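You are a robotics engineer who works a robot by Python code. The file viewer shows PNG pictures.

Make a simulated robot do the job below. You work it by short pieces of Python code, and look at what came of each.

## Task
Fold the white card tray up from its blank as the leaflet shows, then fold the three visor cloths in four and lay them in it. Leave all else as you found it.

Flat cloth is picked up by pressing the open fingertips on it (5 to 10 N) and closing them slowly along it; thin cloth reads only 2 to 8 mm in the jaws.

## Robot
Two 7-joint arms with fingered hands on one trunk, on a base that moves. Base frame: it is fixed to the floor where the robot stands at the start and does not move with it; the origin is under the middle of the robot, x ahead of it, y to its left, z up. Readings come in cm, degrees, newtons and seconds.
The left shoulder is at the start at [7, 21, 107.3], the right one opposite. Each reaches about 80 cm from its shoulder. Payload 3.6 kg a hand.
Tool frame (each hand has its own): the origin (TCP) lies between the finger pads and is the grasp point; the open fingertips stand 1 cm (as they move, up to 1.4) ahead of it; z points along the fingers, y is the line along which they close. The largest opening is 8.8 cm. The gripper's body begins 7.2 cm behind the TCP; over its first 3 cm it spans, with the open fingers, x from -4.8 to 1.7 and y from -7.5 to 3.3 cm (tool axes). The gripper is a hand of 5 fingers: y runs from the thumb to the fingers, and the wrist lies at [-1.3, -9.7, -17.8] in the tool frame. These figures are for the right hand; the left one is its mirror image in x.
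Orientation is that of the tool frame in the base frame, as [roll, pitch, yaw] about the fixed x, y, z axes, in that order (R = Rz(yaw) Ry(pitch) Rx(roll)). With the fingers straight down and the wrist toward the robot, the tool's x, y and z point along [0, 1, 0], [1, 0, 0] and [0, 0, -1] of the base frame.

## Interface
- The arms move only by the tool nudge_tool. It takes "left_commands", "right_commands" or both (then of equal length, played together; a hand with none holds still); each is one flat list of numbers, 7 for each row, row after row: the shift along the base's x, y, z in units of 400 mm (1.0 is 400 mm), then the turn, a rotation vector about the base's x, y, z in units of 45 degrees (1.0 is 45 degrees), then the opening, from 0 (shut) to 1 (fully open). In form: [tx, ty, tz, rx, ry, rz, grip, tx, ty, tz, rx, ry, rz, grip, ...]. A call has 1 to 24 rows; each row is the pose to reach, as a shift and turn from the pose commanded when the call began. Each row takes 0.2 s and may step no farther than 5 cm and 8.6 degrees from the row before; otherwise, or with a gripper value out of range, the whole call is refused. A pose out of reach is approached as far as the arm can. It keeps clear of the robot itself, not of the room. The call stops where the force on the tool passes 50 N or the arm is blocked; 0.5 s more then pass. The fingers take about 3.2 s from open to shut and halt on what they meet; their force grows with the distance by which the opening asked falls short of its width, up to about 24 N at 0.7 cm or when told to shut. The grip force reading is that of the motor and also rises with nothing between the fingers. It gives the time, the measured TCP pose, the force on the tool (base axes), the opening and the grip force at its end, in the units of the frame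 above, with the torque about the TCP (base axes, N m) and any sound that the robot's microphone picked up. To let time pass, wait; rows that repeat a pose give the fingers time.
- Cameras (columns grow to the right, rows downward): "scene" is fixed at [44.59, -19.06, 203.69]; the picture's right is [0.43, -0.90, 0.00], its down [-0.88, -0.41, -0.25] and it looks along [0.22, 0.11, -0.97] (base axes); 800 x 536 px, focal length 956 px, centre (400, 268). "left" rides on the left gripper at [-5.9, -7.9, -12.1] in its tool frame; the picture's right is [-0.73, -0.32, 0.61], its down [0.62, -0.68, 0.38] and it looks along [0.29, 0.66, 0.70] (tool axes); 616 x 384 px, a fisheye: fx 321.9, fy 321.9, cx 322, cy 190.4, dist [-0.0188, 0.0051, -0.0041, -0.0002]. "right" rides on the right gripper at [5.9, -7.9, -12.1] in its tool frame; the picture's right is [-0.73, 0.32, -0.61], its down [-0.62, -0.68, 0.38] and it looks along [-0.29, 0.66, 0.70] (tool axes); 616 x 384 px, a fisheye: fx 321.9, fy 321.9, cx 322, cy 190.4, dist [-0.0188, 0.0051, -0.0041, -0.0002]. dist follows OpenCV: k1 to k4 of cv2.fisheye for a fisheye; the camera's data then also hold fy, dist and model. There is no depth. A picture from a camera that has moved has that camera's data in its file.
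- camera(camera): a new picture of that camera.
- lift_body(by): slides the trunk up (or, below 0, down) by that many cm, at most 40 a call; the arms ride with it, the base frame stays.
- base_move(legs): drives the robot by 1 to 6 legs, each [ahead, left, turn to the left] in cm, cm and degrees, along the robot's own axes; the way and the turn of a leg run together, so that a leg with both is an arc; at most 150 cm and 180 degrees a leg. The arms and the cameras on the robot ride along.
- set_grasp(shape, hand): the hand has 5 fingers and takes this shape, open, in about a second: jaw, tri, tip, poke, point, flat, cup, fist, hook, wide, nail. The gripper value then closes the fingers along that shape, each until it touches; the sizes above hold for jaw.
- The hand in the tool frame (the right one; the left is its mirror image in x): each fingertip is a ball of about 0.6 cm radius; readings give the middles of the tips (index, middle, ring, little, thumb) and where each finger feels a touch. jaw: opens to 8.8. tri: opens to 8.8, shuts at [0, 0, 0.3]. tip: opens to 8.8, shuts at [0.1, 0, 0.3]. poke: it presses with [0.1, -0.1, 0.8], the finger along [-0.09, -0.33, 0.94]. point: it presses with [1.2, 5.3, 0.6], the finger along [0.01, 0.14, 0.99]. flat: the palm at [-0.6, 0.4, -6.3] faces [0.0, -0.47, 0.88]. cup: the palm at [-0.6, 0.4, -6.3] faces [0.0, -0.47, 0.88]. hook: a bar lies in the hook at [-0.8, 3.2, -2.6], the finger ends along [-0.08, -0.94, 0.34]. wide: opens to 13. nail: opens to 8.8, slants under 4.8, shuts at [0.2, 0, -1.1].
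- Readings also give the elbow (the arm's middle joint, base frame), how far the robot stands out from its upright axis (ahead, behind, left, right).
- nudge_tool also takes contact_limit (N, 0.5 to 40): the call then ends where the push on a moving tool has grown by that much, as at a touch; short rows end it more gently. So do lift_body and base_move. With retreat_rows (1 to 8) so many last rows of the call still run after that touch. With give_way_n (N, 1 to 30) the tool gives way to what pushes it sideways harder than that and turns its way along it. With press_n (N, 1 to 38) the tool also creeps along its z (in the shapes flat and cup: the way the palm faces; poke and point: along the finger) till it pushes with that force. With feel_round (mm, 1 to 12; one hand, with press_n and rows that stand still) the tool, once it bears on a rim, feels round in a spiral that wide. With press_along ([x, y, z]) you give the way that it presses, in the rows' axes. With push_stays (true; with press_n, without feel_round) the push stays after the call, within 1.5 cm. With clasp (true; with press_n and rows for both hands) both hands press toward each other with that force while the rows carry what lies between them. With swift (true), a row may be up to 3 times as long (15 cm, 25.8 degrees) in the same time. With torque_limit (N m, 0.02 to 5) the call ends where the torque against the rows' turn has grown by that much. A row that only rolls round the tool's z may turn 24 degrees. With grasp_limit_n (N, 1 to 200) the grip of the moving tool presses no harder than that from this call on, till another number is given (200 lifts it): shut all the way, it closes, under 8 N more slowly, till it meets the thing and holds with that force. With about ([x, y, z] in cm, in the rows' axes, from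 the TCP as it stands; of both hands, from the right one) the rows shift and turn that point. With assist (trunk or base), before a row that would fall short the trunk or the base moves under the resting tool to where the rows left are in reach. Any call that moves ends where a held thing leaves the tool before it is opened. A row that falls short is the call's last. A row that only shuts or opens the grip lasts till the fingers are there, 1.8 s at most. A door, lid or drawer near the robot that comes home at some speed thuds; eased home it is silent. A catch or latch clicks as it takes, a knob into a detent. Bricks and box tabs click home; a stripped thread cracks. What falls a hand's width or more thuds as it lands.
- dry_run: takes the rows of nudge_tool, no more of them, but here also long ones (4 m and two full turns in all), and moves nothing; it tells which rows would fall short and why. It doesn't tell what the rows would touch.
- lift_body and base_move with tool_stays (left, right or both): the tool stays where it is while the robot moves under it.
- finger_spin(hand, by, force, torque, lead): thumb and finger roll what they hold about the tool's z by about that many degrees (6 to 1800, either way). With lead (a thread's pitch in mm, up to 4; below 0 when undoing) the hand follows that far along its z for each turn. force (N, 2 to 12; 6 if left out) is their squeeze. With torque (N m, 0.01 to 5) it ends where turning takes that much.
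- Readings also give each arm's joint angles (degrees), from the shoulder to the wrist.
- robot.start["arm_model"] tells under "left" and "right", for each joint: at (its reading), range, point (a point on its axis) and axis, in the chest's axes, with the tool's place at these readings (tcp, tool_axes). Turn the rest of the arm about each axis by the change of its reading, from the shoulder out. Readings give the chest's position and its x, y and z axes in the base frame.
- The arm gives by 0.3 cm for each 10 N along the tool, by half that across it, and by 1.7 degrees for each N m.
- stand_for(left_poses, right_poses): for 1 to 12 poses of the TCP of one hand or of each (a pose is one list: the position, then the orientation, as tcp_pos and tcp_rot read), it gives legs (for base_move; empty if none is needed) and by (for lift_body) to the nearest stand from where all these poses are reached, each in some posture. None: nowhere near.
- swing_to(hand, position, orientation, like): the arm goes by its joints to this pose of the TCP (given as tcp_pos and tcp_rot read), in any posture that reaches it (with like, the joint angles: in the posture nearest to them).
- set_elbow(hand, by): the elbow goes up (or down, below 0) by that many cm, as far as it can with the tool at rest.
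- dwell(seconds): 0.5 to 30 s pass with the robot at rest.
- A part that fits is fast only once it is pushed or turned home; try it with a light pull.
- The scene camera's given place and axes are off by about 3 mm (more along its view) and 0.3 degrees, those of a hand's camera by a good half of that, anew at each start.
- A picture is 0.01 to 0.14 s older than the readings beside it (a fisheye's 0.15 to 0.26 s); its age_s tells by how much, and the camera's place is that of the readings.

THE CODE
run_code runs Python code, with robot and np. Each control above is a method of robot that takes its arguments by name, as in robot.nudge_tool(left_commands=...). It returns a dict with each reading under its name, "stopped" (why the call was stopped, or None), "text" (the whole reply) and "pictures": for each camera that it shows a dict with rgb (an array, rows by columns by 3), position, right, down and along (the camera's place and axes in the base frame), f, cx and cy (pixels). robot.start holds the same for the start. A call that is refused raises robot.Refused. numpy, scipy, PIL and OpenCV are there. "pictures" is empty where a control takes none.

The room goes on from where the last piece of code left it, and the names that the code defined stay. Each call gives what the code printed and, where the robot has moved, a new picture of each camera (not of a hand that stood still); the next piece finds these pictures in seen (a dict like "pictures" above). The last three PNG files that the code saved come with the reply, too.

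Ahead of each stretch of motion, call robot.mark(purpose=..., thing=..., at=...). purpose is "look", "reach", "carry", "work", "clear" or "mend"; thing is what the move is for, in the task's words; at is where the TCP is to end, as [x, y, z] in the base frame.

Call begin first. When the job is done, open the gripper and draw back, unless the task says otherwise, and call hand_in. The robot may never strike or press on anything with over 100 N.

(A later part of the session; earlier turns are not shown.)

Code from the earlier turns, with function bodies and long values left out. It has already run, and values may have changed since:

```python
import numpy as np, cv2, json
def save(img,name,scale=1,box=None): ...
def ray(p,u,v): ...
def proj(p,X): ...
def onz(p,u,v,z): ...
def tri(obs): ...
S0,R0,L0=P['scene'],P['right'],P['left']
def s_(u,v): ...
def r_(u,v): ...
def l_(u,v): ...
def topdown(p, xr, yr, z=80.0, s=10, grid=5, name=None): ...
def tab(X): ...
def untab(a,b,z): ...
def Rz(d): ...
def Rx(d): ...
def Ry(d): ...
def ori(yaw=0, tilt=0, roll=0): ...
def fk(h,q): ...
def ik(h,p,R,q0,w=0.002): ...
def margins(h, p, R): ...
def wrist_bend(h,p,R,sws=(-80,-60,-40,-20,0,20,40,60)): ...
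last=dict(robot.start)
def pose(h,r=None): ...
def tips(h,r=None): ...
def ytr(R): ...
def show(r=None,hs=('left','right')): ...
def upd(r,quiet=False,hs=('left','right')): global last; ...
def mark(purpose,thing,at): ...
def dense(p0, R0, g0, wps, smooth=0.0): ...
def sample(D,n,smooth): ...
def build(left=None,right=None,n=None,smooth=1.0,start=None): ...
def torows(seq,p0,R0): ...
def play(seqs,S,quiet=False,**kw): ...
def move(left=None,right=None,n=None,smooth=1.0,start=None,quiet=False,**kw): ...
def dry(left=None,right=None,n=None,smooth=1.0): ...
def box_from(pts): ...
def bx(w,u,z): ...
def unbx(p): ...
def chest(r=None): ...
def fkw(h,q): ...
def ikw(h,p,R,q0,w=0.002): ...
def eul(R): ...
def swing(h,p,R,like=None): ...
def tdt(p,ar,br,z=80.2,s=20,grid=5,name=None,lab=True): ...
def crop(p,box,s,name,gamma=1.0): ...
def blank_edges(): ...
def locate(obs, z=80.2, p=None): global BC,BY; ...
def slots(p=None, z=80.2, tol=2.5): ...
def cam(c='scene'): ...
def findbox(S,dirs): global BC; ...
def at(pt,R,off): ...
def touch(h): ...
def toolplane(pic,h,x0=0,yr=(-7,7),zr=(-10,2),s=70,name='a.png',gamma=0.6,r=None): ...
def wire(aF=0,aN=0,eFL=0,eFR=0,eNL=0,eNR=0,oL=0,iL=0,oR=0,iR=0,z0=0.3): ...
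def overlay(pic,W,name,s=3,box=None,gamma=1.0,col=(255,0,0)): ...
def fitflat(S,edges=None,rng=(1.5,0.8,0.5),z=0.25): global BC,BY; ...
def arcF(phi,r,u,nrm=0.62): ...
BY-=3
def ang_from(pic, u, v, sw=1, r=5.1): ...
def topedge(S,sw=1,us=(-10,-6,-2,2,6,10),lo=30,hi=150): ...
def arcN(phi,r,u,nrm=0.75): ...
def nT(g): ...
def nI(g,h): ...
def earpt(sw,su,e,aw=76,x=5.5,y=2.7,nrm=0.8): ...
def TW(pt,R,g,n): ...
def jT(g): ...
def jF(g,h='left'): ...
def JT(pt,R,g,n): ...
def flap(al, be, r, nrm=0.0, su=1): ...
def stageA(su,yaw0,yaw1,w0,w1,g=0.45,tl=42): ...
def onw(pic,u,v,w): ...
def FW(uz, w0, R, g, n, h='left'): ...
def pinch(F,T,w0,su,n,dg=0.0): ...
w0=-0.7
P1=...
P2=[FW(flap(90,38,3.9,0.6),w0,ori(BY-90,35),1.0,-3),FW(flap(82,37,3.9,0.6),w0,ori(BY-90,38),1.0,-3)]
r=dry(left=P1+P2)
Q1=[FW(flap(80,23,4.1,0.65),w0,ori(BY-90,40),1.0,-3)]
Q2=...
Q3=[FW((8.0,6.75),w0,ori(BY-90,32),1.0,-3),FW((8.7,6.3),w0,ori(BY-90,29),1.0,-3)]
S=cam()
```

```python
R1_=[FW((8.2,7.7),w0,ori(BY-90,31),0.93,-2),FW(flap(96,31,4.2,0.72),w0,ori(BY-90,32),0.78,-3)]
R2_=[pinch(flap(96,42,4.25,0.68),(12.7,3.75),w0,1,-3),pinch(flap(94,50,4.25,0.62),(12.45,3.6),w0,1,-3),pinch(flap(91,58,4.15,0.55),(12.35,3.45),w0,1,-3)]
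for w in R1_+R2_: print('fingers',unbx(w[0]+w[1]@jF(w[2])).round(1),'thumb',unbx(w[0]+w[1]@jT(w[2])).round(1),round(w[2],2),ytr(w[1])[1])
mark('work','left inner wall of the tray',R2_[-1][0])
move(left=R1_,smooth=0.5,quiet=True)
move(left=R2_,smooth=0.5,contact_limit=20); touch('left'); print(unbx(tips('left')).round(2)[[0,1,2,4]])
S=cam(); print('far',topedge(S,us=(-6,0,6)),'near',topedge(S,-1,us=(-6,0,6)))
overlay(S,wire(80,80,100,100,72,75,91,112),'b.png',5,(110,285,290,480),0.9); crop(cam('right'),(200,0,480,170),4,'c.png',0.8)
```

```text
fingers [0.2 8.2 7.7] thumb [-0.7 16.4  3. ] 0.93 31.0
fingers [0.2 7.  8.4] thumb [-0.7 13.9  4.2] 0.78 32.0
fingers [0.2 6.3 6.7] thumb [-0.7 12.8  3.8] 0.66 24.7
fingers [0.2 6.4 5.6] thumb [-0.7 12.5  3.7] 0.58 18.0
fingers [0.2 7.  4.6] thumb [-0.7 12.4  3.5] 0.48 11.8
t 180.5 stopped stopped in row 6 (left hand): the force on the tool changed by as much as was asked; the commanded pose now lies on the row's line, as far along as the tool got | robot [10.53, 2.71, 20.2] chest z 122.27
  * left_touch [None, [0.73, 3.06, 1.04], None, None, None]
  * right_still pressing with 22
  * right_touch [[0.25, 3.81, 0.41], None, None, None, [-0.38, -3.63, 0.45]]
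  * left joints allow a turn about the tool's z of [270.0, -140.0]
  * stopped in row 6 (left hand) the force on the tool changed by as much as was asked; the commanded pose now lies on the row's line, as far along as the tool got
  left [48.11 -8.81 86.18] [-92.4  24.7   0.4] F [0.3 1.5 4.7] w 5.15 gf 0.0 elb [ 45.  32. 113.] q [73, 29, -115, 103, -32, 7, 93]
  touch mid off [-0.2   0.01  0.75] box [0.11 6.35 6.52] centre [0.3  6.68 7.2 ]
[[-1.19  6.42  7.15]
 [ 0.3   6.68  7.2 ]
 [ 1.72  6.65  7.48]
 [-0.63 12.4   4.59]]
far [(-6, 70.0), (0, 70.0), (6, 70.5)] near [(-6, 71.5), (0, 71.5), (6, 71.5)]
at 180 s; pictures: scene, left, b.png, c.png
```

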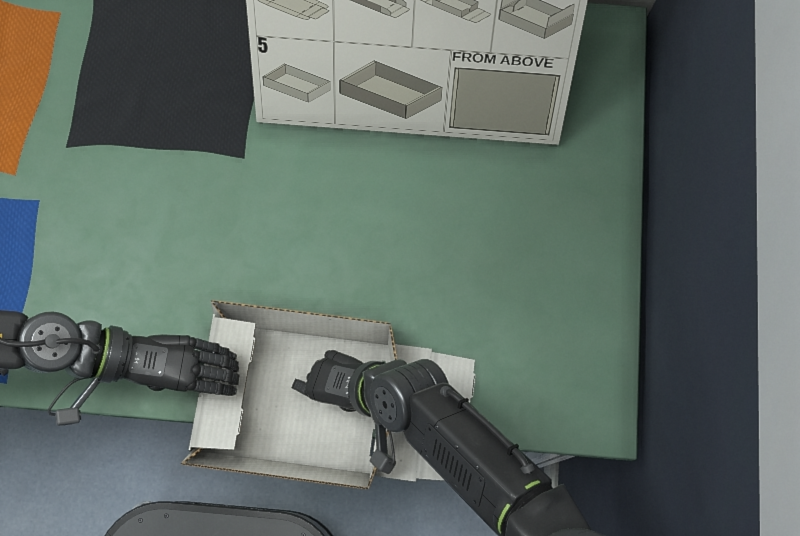

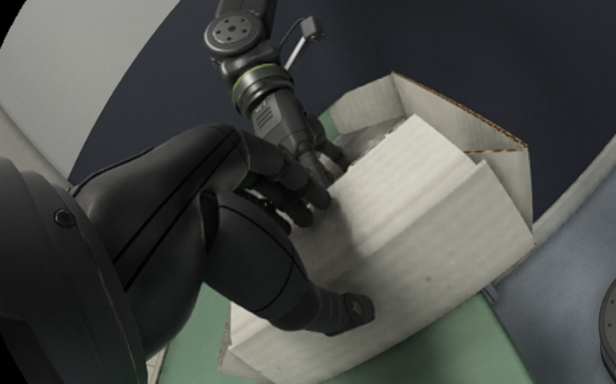

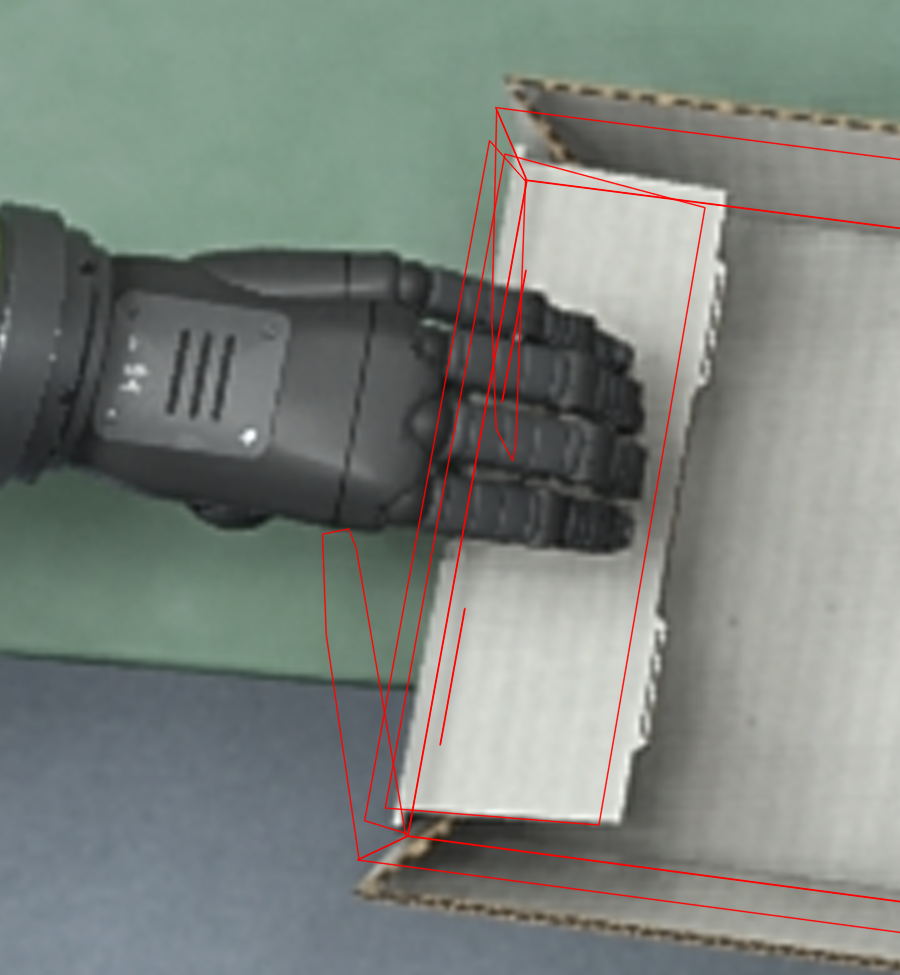

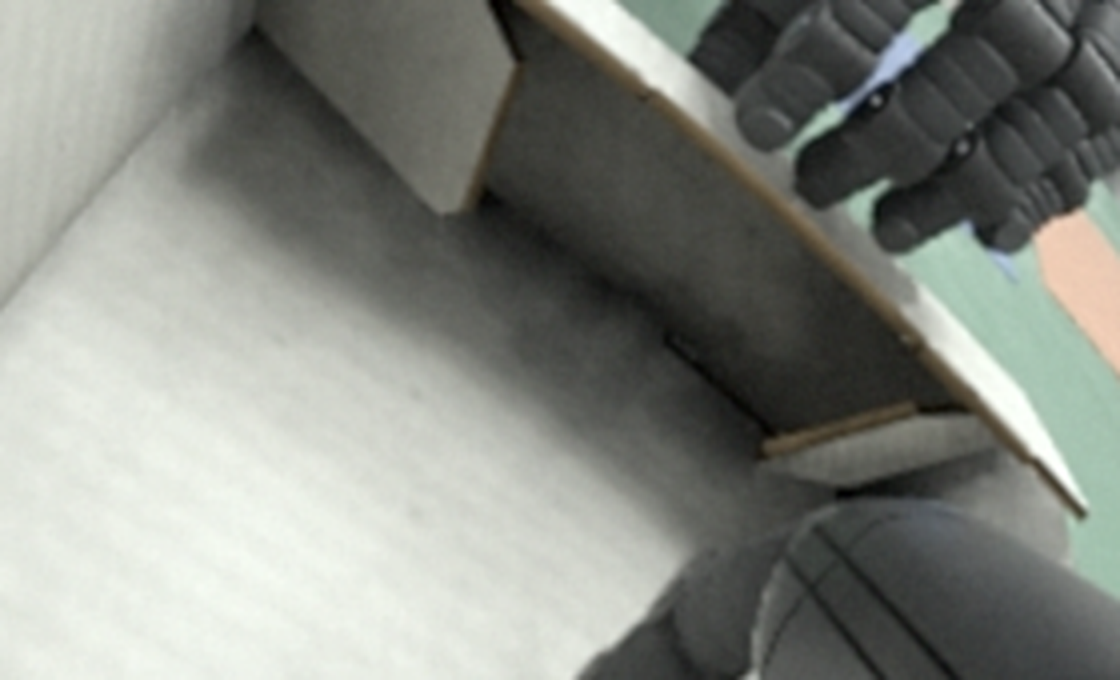

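```python
toolplane(R0,'right',x0=1.15,yr=(-1,9),zr=(-8,2),s=80,name='a.png',r=robot.start)
Rc=cam('right'); toolplane(Rc,'left',x0=-1.15,yr=(-2,8),zr=(-8,2),s=80,name='b.png')
```

```text
at 180 s; pictures: a.png, b.png
```

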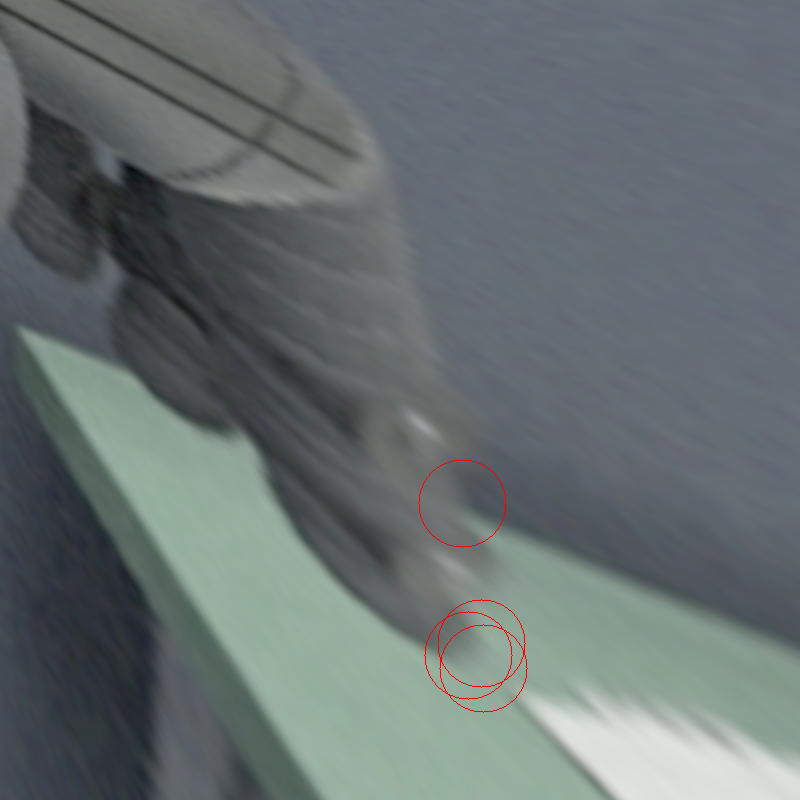

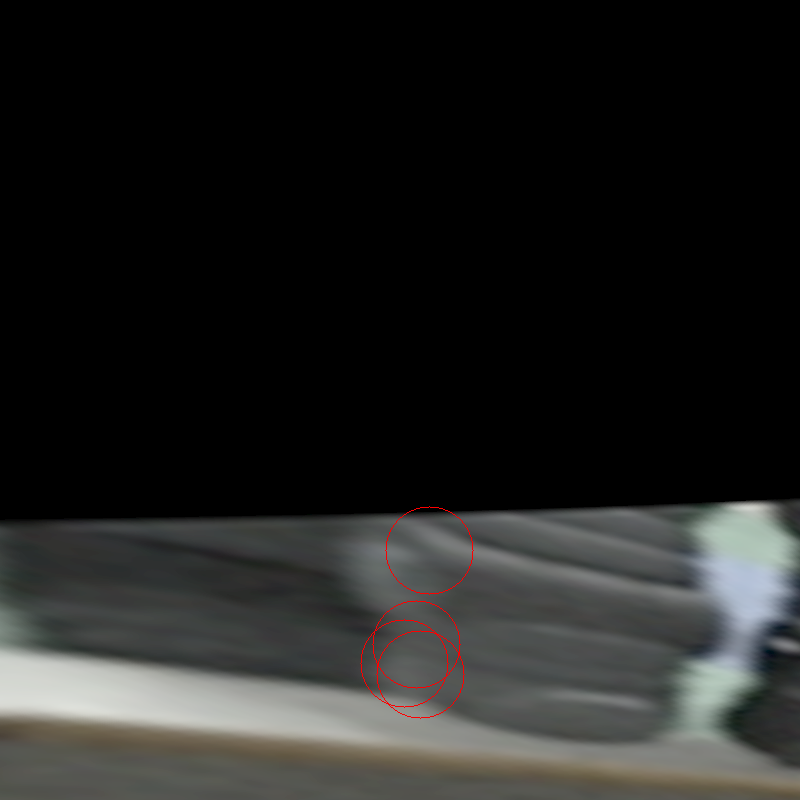

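```python
def hook(al,be,tl,n,p=0.65,su=1,h='left',dz=0.0):
    E=flap(al,be,5.25,0.1); ps=np.radians(tl+9); c=E+p*np.array([-np.sin(ps),-np.cos(ps)])+0.58*np.array([-np.cos(ps),np.sin(ps)])+[0,dz]
    return FW(c*[su,1],w0,ori(BY-90*su,tl),1.0,n,h)
H1=[FW((5.8,7.5),w0,ori(BY-90,29),0.8,-3),FW((4.8,7.35),w0,ori(BY-90,33),1.0,-3),hook(97,37,34,-2,0.7)]
H2=[hook(90,38,36,-3,0.7,dz=-0.1),hook(81,38,39,-3,0.7,dz=-0.1)]
for w in H1+H2: print('fingers',unbx(w[0]+w[1]@jF(w[2])).round(1),'thumb',unbx(w[0]+w[1]@jT(w[2])).round(1),round(w[2],2),ytr(w[1])[1])
mark('mend','left inner wall of the tray',H2[-1][0])
move(left=H1,smooth=0.5); touch('left')
move(left=H2,smooth=0.5); touch('left'); print(unbx(tips('left')).round(2)[[0,1,2,4]])
S=cam(); print('far',topedge(S,us=(-6,0,6)),'near',topedge(S,-1,us=(-6,0,6)))
overlay(S,wire(68,68,95,95,72,75,81,76),'b.png',5,(110,285,290,480),0.9); crop(cam('right'),(200,0,480,170),4,'c.png',0.8)
```

```text
fingers [0.2 5.8 7.5] thumb [-0.7 13.1  3.6] 0.8 29.0
fingers [0.2 4.8 7.3] thumb [-0.7 13.3  2. ] 1.0 33.0
fingers [0.2 4.4 6.9] thumb [-0.7 12.8  1.4] 1.0 34.0
fingers [0.2 5.2 7.3] thumb [-0.7 13.4  1.6] 1.0 36.0
fingers [0.2 6.4 8.1] thumb [-0.7 14.3  1.9] 1.0 39.0
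t 182.8 stopped None | robot [10.54, 2.71, 20.2] chest z 122.29
  * left_touch [[-0.54, 4.48, -0.96], None, None, None, None]
  * right_still pressing with 22
  * right_touch [[0.19, 3.92, 0.39], None, None, None, [-0.4, -3.53, 0.36]]
  * left joints allow a turn about the tool's z of [250.0, -110.0]
  left [48.03 -9.71 84.29] [-93.   33.7   0. ] F [ 0.3 -0.3  4.3] w 8.06 gf 0.0 elb [ 41.  33. 106.] q [55, 31, -98, 96, -31, 18, 80]
  touch idx off [-0.08 -0.63 -1.1 ] box [-1.24  5.47  7.57] centre [-1.17  4.33  7.01]
t 184.9 stopped None | robot [10.54, 2.71, 20.2] chest z 122.29
  * left_touch [[-0.61, 3.64, -0.65], None, None, None, None]
  * right_still pressing with 22
  * right_touch [[0.28, 3.72, 0.41], None, None, None, [-0.31, -3.65, 0.45]]
  * left joints allow a turn about the tool's z of [240.0, -120.0]
  left [48.05 -7.92 85.14] [-92.6  38.8  -0.3] F [-0.1 -2.3  2.9] w 8.0 gf 0.0 elb [ 38.  35. 104.] q [48, 35, -91, 96, -29, 24, 74]
  touch idx off [-0.14 -0.37 -0.98] box [-1.35  8.02  7.93] centre [-1.21  7.11  7.4 ]
[[-1.21  7.11  7.4 ]
 [ 0.16  6.26  8.05]
 [ 1.57  6.5   8.27]
 [-0.78 14.25  1.96]]
far [(-6, 70.0), (0, 70.0), (6, 70.0)] near [(-6, 71.0), (0, 71.0), (6, 71.0)]
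at 187 s; pictures: scene, left, b.png, c.png
```

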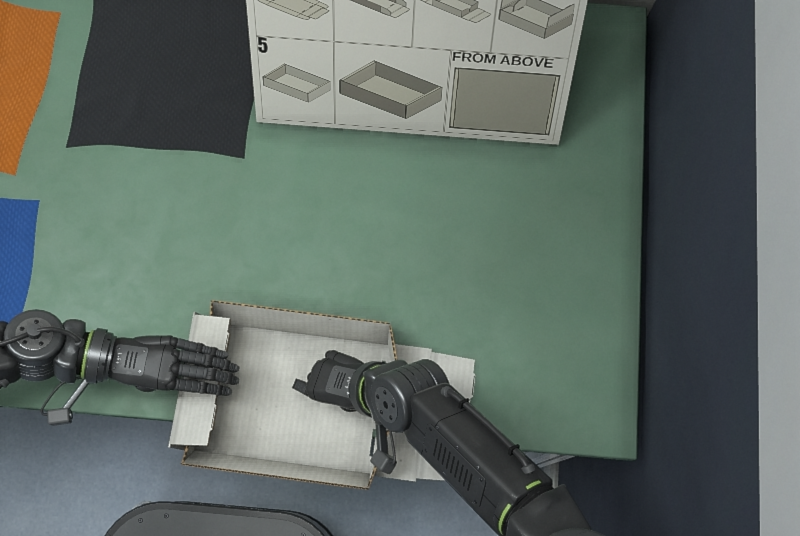

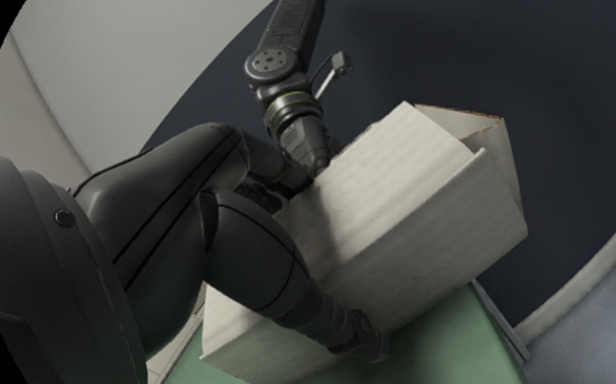

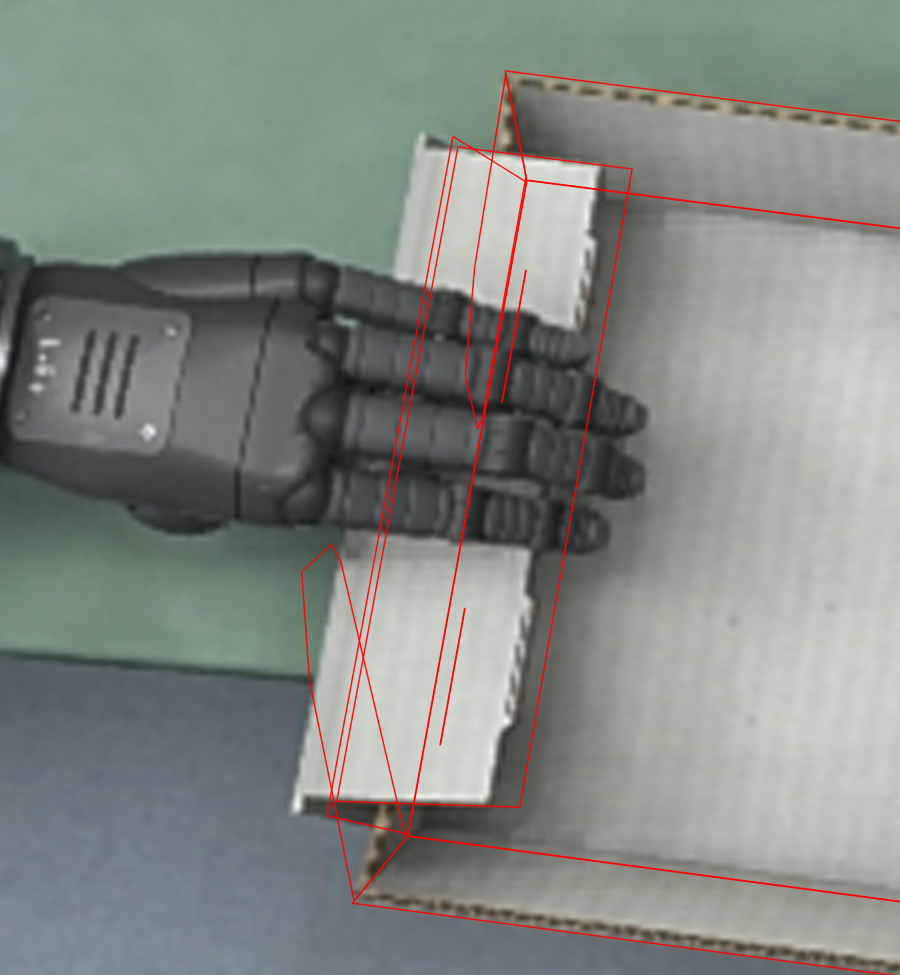

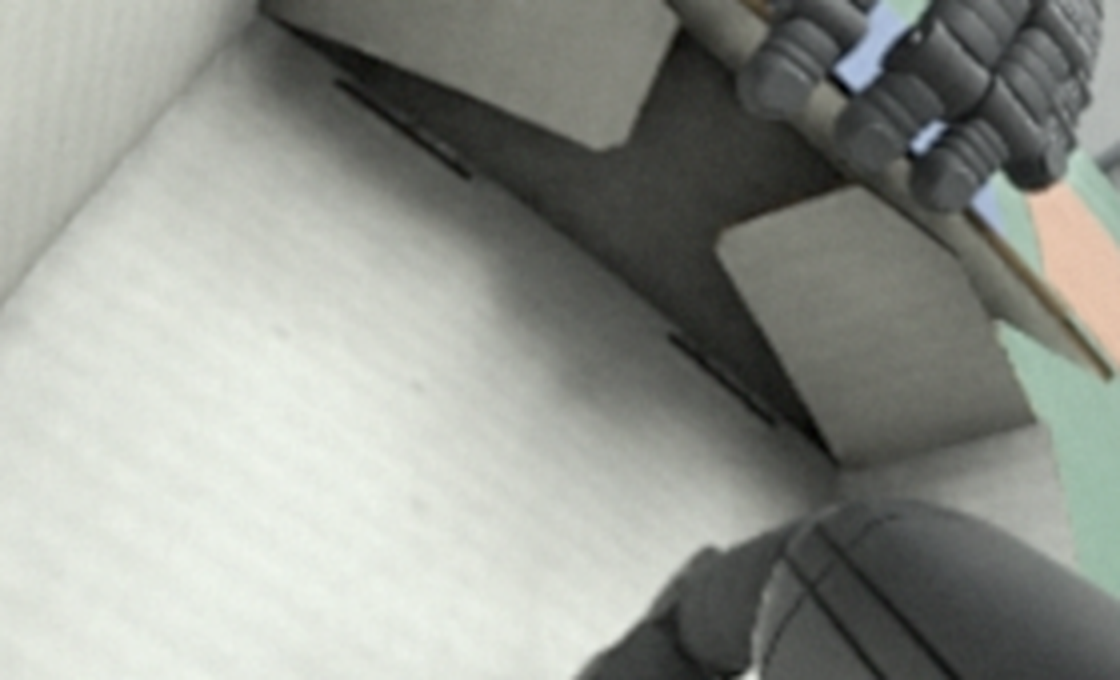

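```python
pl,Rl=pose('left'); cI=np.array(last['left_touch'][0]); print(cI)
def edgeW(al,th,tl,n,g=1.0,off=None):
    E=flap(al,(th-al)/2,5.25,0.1); R=ori(BY-90,tl); return (at(bx(w0-0.6,E[0],E[1]),R,off),R,g,n)
off=np.array([-0.6,3.75,-0.6])
print('edge now',unbx(pl+Rl@off).round(2),'model',flap(72,41,5.25,0.1).round(2))
K1=[edgeW(72,167,35,-2.5,off=off),edgeW(72,181,28,-2.5,off=off),edgeW(73,194,21,-2.5,off=off),edgeW(74,206,14,-2.5,off=off)]
for w in K1: print('fingers',unbx(w[0]+w[1]@jF(w[2])).round(1),'thumb',unbx(w[0]+w[1]@jT(w[2])).round(1),round(w[2],2),ytr(w[1])[1])
mark('work','left inner wall of the tray',K1[-1][0])
move(left=K1,smooth=0.5,contact_limit=18); touch('left'); print(unbx(tips('left')).round(2)[[0,1,2,4]])
S=cam(); print('far',topedge(S,us=(-6,0,6)),'near',topedge(S,-1,us=(-6,0,6)))
overlay(S,wire(82,82,90,90,72,75,74,130),'b.png',5,(110,285,290,480),0.9); crop(cam('right'),(200,0,480,170),4,'c.png',0.8)
```

```text
[-0.61  3.64 -0.65]
edge now [-1.34  7.9   7.96] model [8.31 8.35]
fingers [0.2 6.3 7.2] thumb [-0.7 14.6  1.6] 1.0 35.0
fingers [0.2 6.1 5.7] thumb [-0.7 15.   1.1] 1.0 28.0
fingers [0.2 6.1 4.3] thumb [-0.7 15.5  0.9] 1.0 21.0
fingers [0.2 6.4 3.1] thumb [-0.7 16.1  0.8] 1.0 14.0
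t 190.4 stopped None | robot [10.53, 2.71, 20.2] chest z 122.29
  * left_touch [[-0.72, 2.31, -4.12], None, None, [3.92, 2.56, -4.25], [-0.21, -3.34, -2.75]]
  * right_still pressing with 22
  * right_touch [[0.33, 3.79, 0.36], None, None, None, [-0.44, -3.65, 0.42]]
  * left joints allow a turn about the tool's z of [270.0, -140.0]
  left [48.18 -7.1  82.17] [-92.3  13.9   0.2] F [-0.8 -1.8  4.1] w 8.21 gf 0.0 elb [ 47.  29. 116.] q [81, 22, -129, 101, -30, 2, 98]
  touch idx off [-0.21 -1.8  -4.6 ] box [-1.38 10.02  6.72] centre [-1.13  7.17  2.69]
  touch lit off [ 0.15 -2.34 -2.69] box [3.26 9.84 6.92] centre [3.14 6.92 4.87]
  touch thb off [-0.18  1.77 -2.85] box [-0.89 15.18  4.04] centre [-0.71 16.21  0.85]
[[-1.13  7.17  2.69]
 [ 0.28  6.26  3.06]
 [ 1.69  6.39  3.37]
 [-0.71 16.21  0.85]]
far [(-6, 80.0), (0, 80.0), (6, 80.0)] near [(-6, 80.0), (0, 80.0), (6, 80.0)]
at 190 s; pictures: scene, left, b.png, c.png
```

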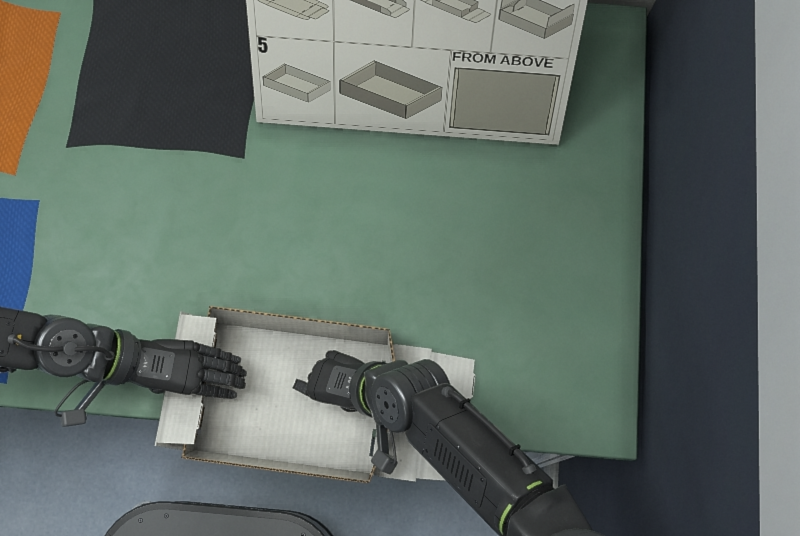

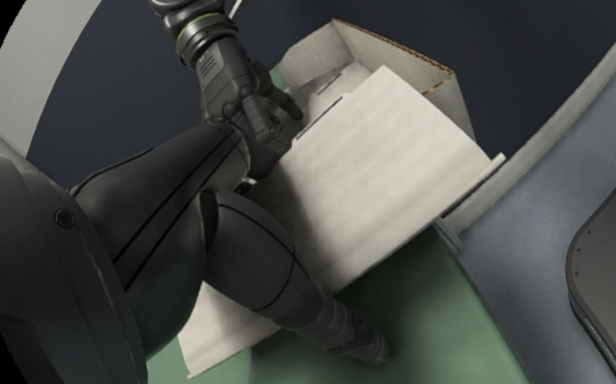

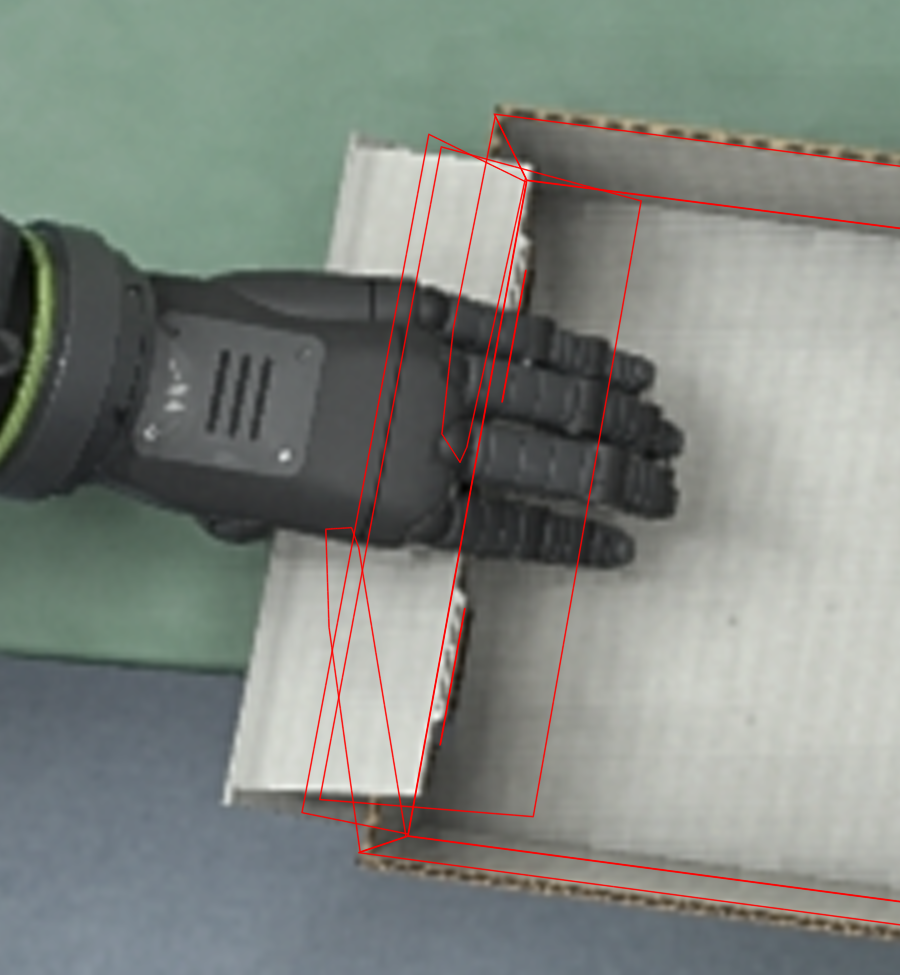

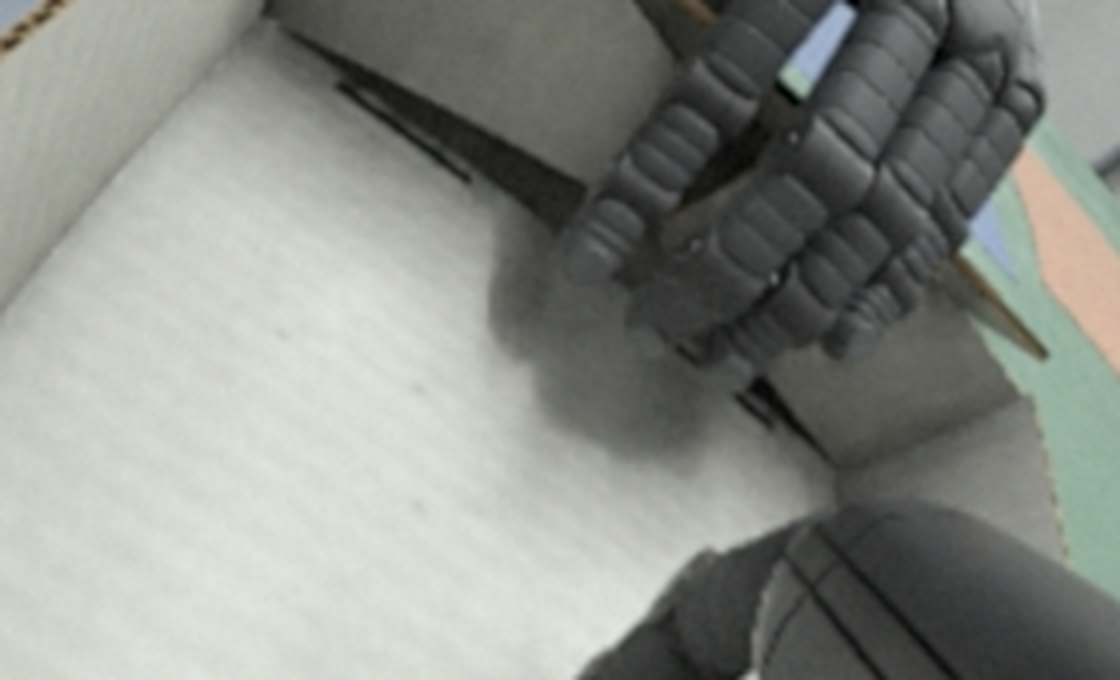

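```python
def TT(uz,tl,g,n,su=1): return JT((w0,uz[0]*su,uz[1]),ori(BY-90*su,tl),g,n)
M1=[TT((16.1,2.6),25,1.0,-2.5),TT((15.1,3.7),37,1.0,-2.5),TT((13.85,3.95),42,1.0,-2),TT((13.1,3.9),44,0.94,-2),TT((12.6,3.8),44,0.84,-2.5)]
r=dry(left=M1)
if 'every row' in r['text']:
    mark('mend','left inner wall of the tray',M1[-1][0])
    move(left=M1,smooth=0.5); touch('left'); print(unbx(tips('left')).round(2)[[0,1,2,4]])
    S=cam(); print('far',topedge(S,us=(-6,0,6)),'near',topedge(S,-1,us=(-6,0,6)))
    overlay(S,wire(68,68,95,95,72,75,87,56),'b.png',5,(110,285,290,480),0.9); crop(cam('right'),(200,0,480,170),4,'c.png',0.8)
```

```text
12 rows: every row is in reach
left fingertips at the last pose, as now bent (base frame): [[48.6, 5.5, 89.3], [50.1, 5.3, 90.1], [51.3, 6.0, 90.4], [52.3, 7.6, 91.4], [46.9, 12.2, 83.2]]
t 193.4 stopped None | robot [10.53, 2.71, 20.2] chest z 122.29
  * left_touch [[-0.52, 3.16, -1.27], None, None, None, [-0.03, -3.91, 0.62]]
  * right_still pressing with 22
  * right_touch [[0.2, 3.86, 0.45], None, None, None, [-0.41, -3.63, 0.45]]
  * left joints allow a turn about the tool's z of [240.0, -160.0]
  left [48.1  -8.6  86.82] [-93.   43.9   0.1] F [0.5 1.8 1.5] w 7.87 gf 5.4 elb [ 37.  35. 103.] q [45, 35, -86, 96, -26, 27, 69]
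  touch idx off [-0.02 -1.02 -1.79] box [-1.2   8.37  9.93] centre [-1.18  6.4   9.34]
  touch thb off [-0.05  0.3   0.28] box [-0.68 12.16  3.66] centre [-0.63 12.57  3.66]
[[-1.18  6.4   9.34]
 [ 0.16  6.28  9.66]
 [ 1.6   6.74  9.72]
 [-0.63 12.57  3.66]]
far [(-6, 74.0), (0, 74.0), (6, 74.5)] near [(-6, 71.5), (0, 71.5), (6, 71.5)]
at 194 s; pictures: scene, left, b.png, c.png
```

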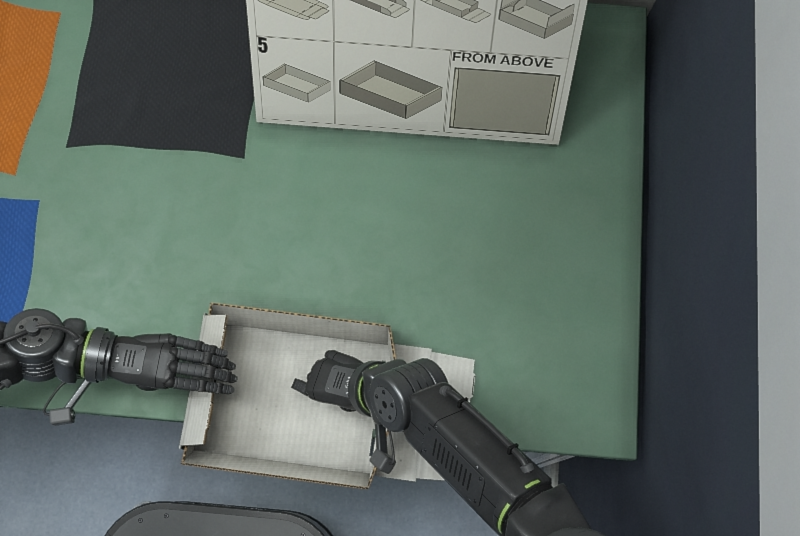

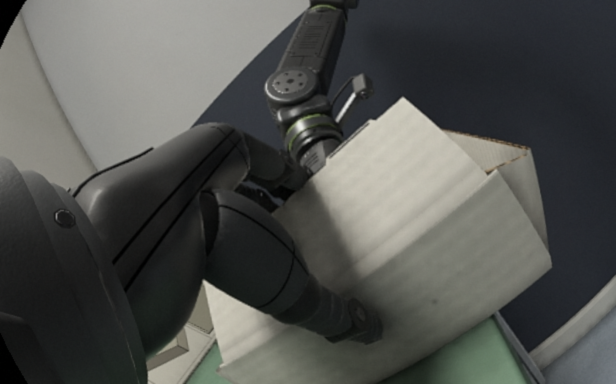

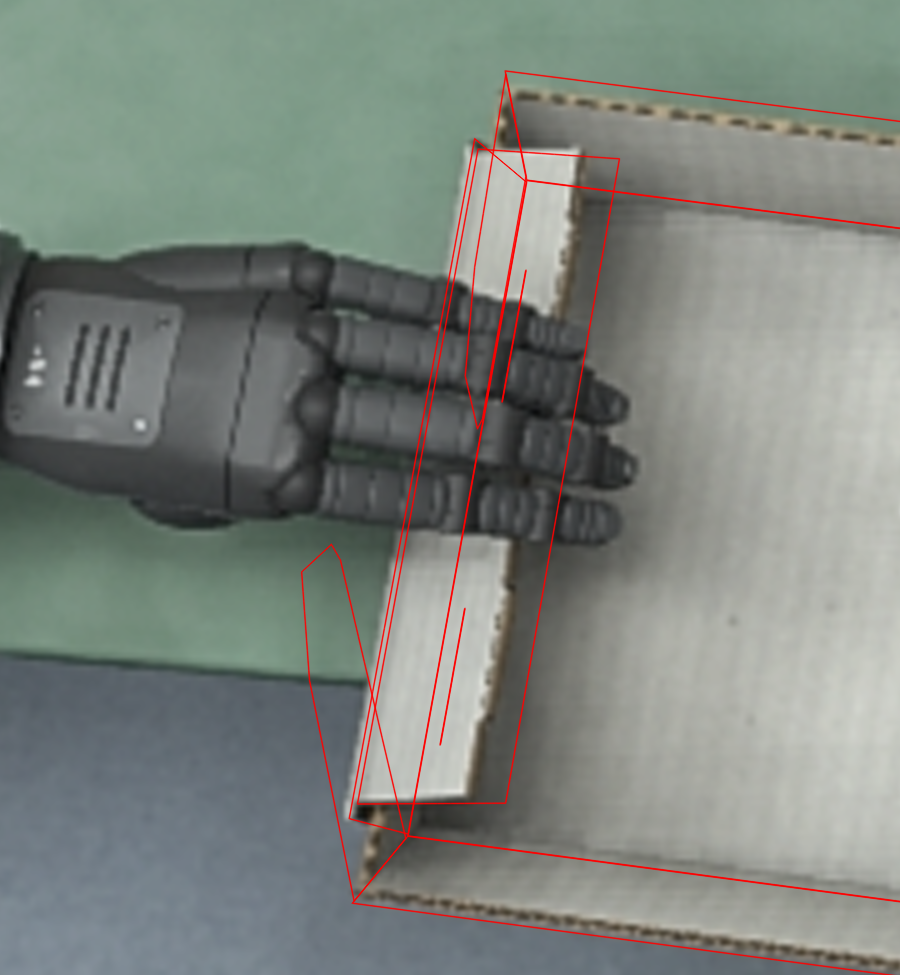

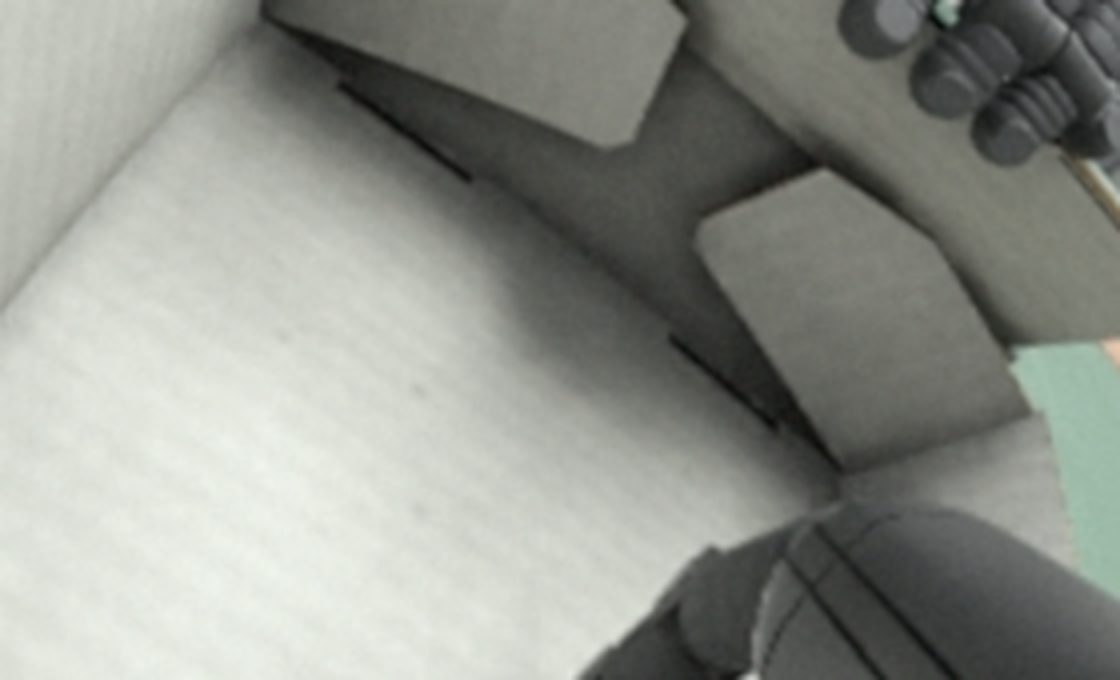

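```python
N1=[pinch((7.7,10.9),(12.7,5.1),w0,1,-3),pinch((8.9,10.85),(12.7,5.3),w0,1,-2)]
N2=[pinch(flap(86,be,4.55,0.7),(12.62,zt),w0,1,-n) for be,zt,n in[(25,5.1,2),(31,4.6,2),(38,4.2,2),(42,4.0,1.5)]]
for w in N1+N2: print('fingers',unbx(w[0]+w[1]@jF(w[2])).round(1),'thumb',unbx(w[0]+w[1]@jT(w[2])).round(1),round(w[2],2),ytr(w[1])[1])
r=dry(left=N1+N2)
if 'every row' in r['text']:
    mark('work','left inner wall of the tray',N2[-1][0])
    move(left=N1+N2,smooth=0.5); touch('left'); print(unbx(tips('left')).round(2)[[0,1,2,4]])
    S=cam(); print('far',topedge(S,us=(-6,0,6)),'near',topedge(S,-1,us=(-6,0,6)))
    overlay(S,wire(76,76,95,95,72,75,87,80),'b.png',5,(110,285,290,480),0.9); crop(cam('right'),(200,0,480,170),4,'c.png',0.8)
```

```text
fingers [ 0.2  7.7 10.9] thumb [-0.7 12.8  5.2] 0.73 49.2
fingers [ 0.2  8.9 10.8] thumb [-0.7 12.8  5.3] 0.62 55.6
fingers [0.2 8.9 9.9] thumb [-0.7 12.7  5.1] 0.54 52.2
fingers [0.2 8.1 9.2] thumb [-0.7 12.7  4.6] 0.58 45.8
fingers [0.2 7.5 8.2] thumb [-0.7 12.7  4.3] 0.6 38.0
fingers [0.2 7.2 7.6] thumb [-0.7 12.7  4.1] 0.6 33.5
13 rows: every row is in reach
left fingertips at the last pose, as now bent (base frame): [[48.6, 5.3, 88.0], [50.0, 5.6, 88.1], [51.2, 6.4, 88.4], [52.2, 7.5, 89.4], [46.9, 12.1, 83.4]]
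t 197.2 stopped None | robot [10.53, 2.71, 20.2] chest z 122.3
  * left_touch [[-0.52, 3.5, 0.24], [0.87, 3.47, 0.2], [2.31, 3.44, 0.2], None, [-0.01, -2.89, 0.37]]
  * right_still pressing with 22
  * right_touch [[0.23, 3.92, 0.36], None, None, None, [-0.32, -3.62, 0.37]]
  * left joints allow a turn about the tool's z of [250.0, -110.0]
  left [48.03 -8.33 86.22] [-92.4  33.5  -0.1] F [0.  0.6 5.5] w 5.92 gf 9.7 elb [ 40.  34. 107.] q [57, 35, -99, 100, -33, 17, 84]
  touch idx off [ 0.07 -0.36 -0.04] box [-1.25  6.98  7.95] centre [-1.32  6.66  8.12]
  touch mid off [-0.05 -0.63 -0.15] box [0.14 7.03 7.97] centre [0.19 6.43 8.19]
  touch ring off [-0.03 -0.42  0.24] box [1.58 7.06 7.95] centre [1.61 6.85 8.38]
  touch thb off [0.   0.38 0.21] box [-0.77 12.24  4.32] centre [-0.77 12.67  4.28]
[[-1.32  6.66  8.12]
 [ 0.19  6.43  8.19]
 [ 1.61  6.85  8.38]
 [-0.77 12.67  4.28]]
far [(-6, 76.5), (0, 76.5), (6, 76.5)] near [(-6, 74.0), (0, 74.0), (6, 74.0)]
at 197 s; pictures: scene, left, b.png, c.png
```

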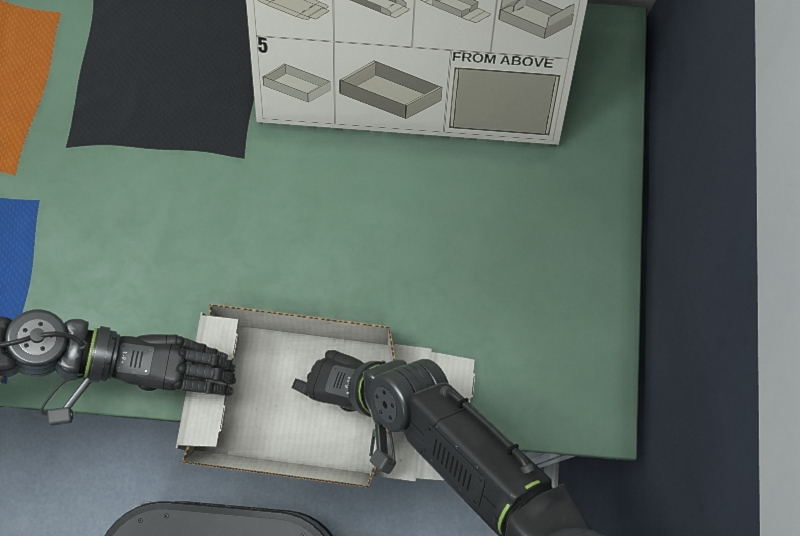

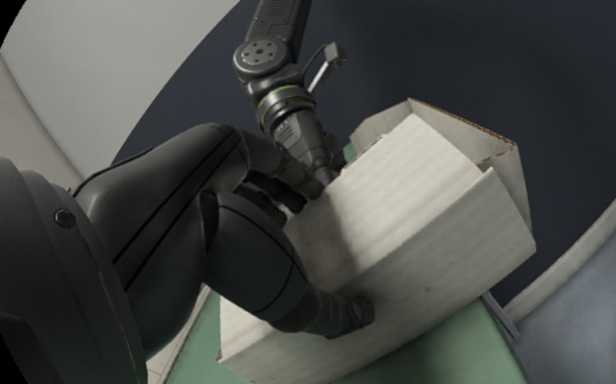

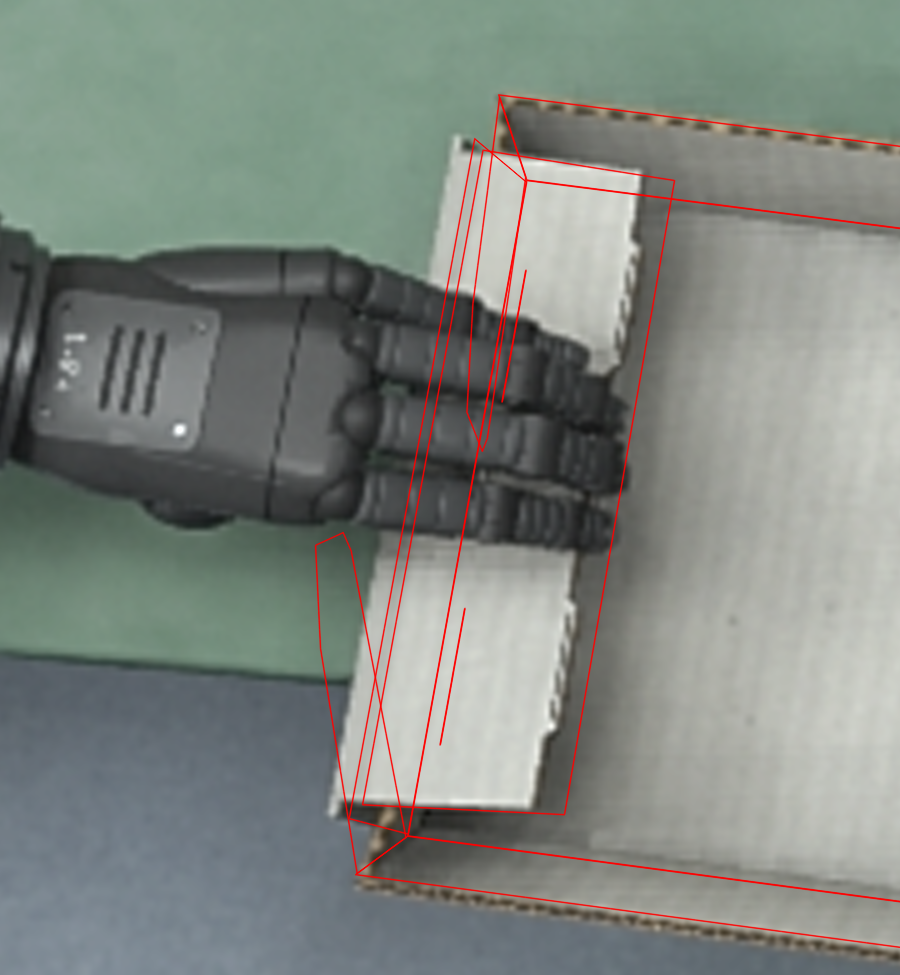

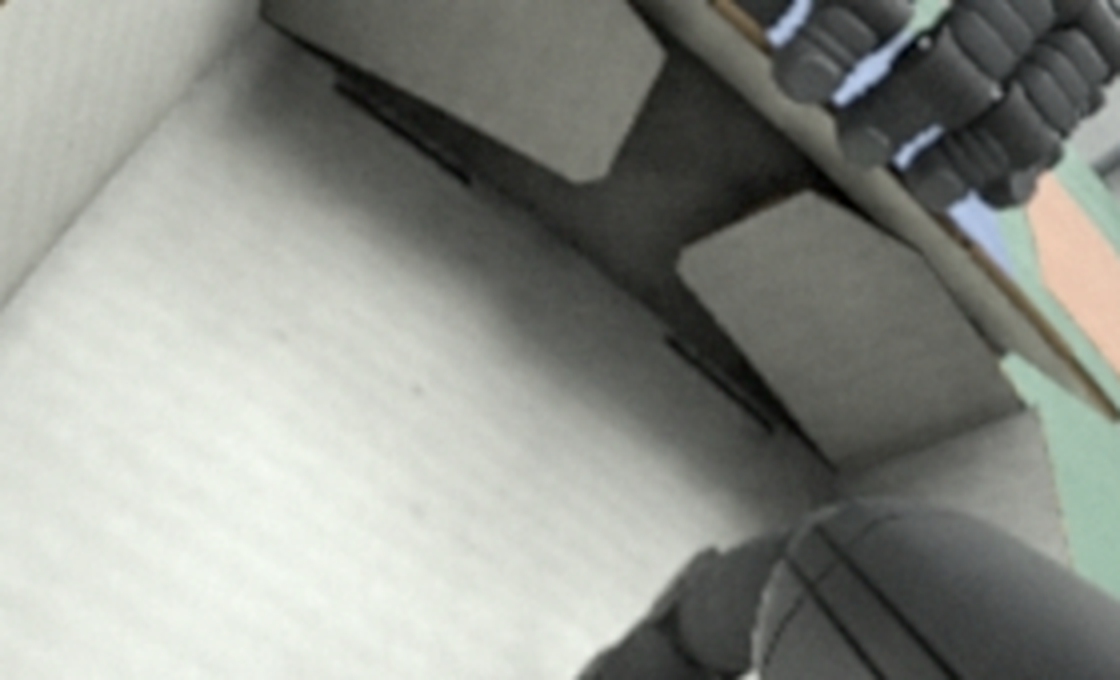

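```python
def cage(al,th,T,n,su=1,sq=0.7,dz=-0.25):
    E=flap(al,(th-al)/2,5.25,0.1); T=np.array(T,float); d=(E-T)/np.linalg.norm(E-T); F=E+d*(0.52-sq)+[0,dz]
    return pinch(F*[su,1],T*[su,1],w0,su,n)
C1=[cage(86,175,(12.6,3.9),-2.5),cage(87,190,(12.5,3.4),-2.5),cage(88,206,(12.42,2.9),-2.5)]
for w in C1: print('fingers',unbx(w[0]+w[1]@jF(w[2])).round(1),'thumb',unbx(w[0]+w[1]@jT(w[2])).round(1),round(w[2],2),ytr(w[1])[1])
mark('work','left inner wall of the tray',C1[-1][0])
move(left=C1,smooth=0.5,contact_limit=18); touch('left'); print(unbx(tips('left')).round(2)[[0,1,2,4]])
S=cam(); print('far',topedge(S,us=(-6,0,6)),'near',topedge(S,-1,us=(-6,0,6)))
overlay(S,wire(80,80,92,92,72,75,87,115),'b.png',5,(110,285,290,480),0.9); crop(cam('right'),(200,0,480,170),4,'c.png',0.8)
```

```text
fingers [0.2 6.5 6.3] thumb [-0.7 12.6  4. ] 0.61 21.7
fingers [0.2 6.4 4.9] thumb [-0.7 12.5  3.5] 0.58 14.0
fingers [0.2 6.6 3.5] thumb [-0.7 12.4  3. ] 0.52 5.9
t 199.7 stopped None | robot [10.53, 2.71, 20.2] chest z 122.3
  * left_touch [[-0.44, 3.09, -0.41], [0.95, 3.05, -0.15], [2.32, 3.12, -0.15], [3.46, 2.82, -0.61], [-0.05, -2.59, 0.17]]
  * right_still pressing with 22
  * right_touch [[0.37, 3.71, 0.39], None, None, None, [-0.52, -3.56, 0.39]]
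  * left joints allow a turn about the tool's z of [290.0, -150.0]
  left [48.07 -8.8  83.74] [-92.8   5.7   0.3] F [-1.6  5.1 11.8] w 4.87 gf 11.0 elb [ 49.  22. 122.] q [94, 8, -139, 102, -24, -2, 108]
  touch idx off [ 0.05 -0.23 -0.82] box [-1.13  6.54  4.45] centre [-1.18  6.23  3.66]
  touch mid off [ 0.   -0.26 -0.42] box [0.26 6.55 4.2 ] centre [0.26 6.25 3.81]
  touch ring off [-0.02 -0.26 -0.13] box [1.63 6.48 4.21] centre [1.65 6.21 4.11]
  touch lit off [-0.02 -0.15  0.34] box [2.76 6.82 4.65] centre [2.78 6.71 5.  ]
  touch thb off [-0.1   0.5  -0.04] box [-0.73 12.14  3.31] centre [-0.63 12.63  3.22]
[[-1.18  6.23  3.66]
 [ 0.26  6.25  3.81]
 [ 1.65  6.21  4.11]
 [-0.63 12.63  3.22]]
far [(-6, 90.0), (0, 90.0), (6, 90.5)] near [(-6, 94.0), (0, 94.0), (6, 94.5)]
at 200 s; pictures: scene, left, b.png, c.png
```

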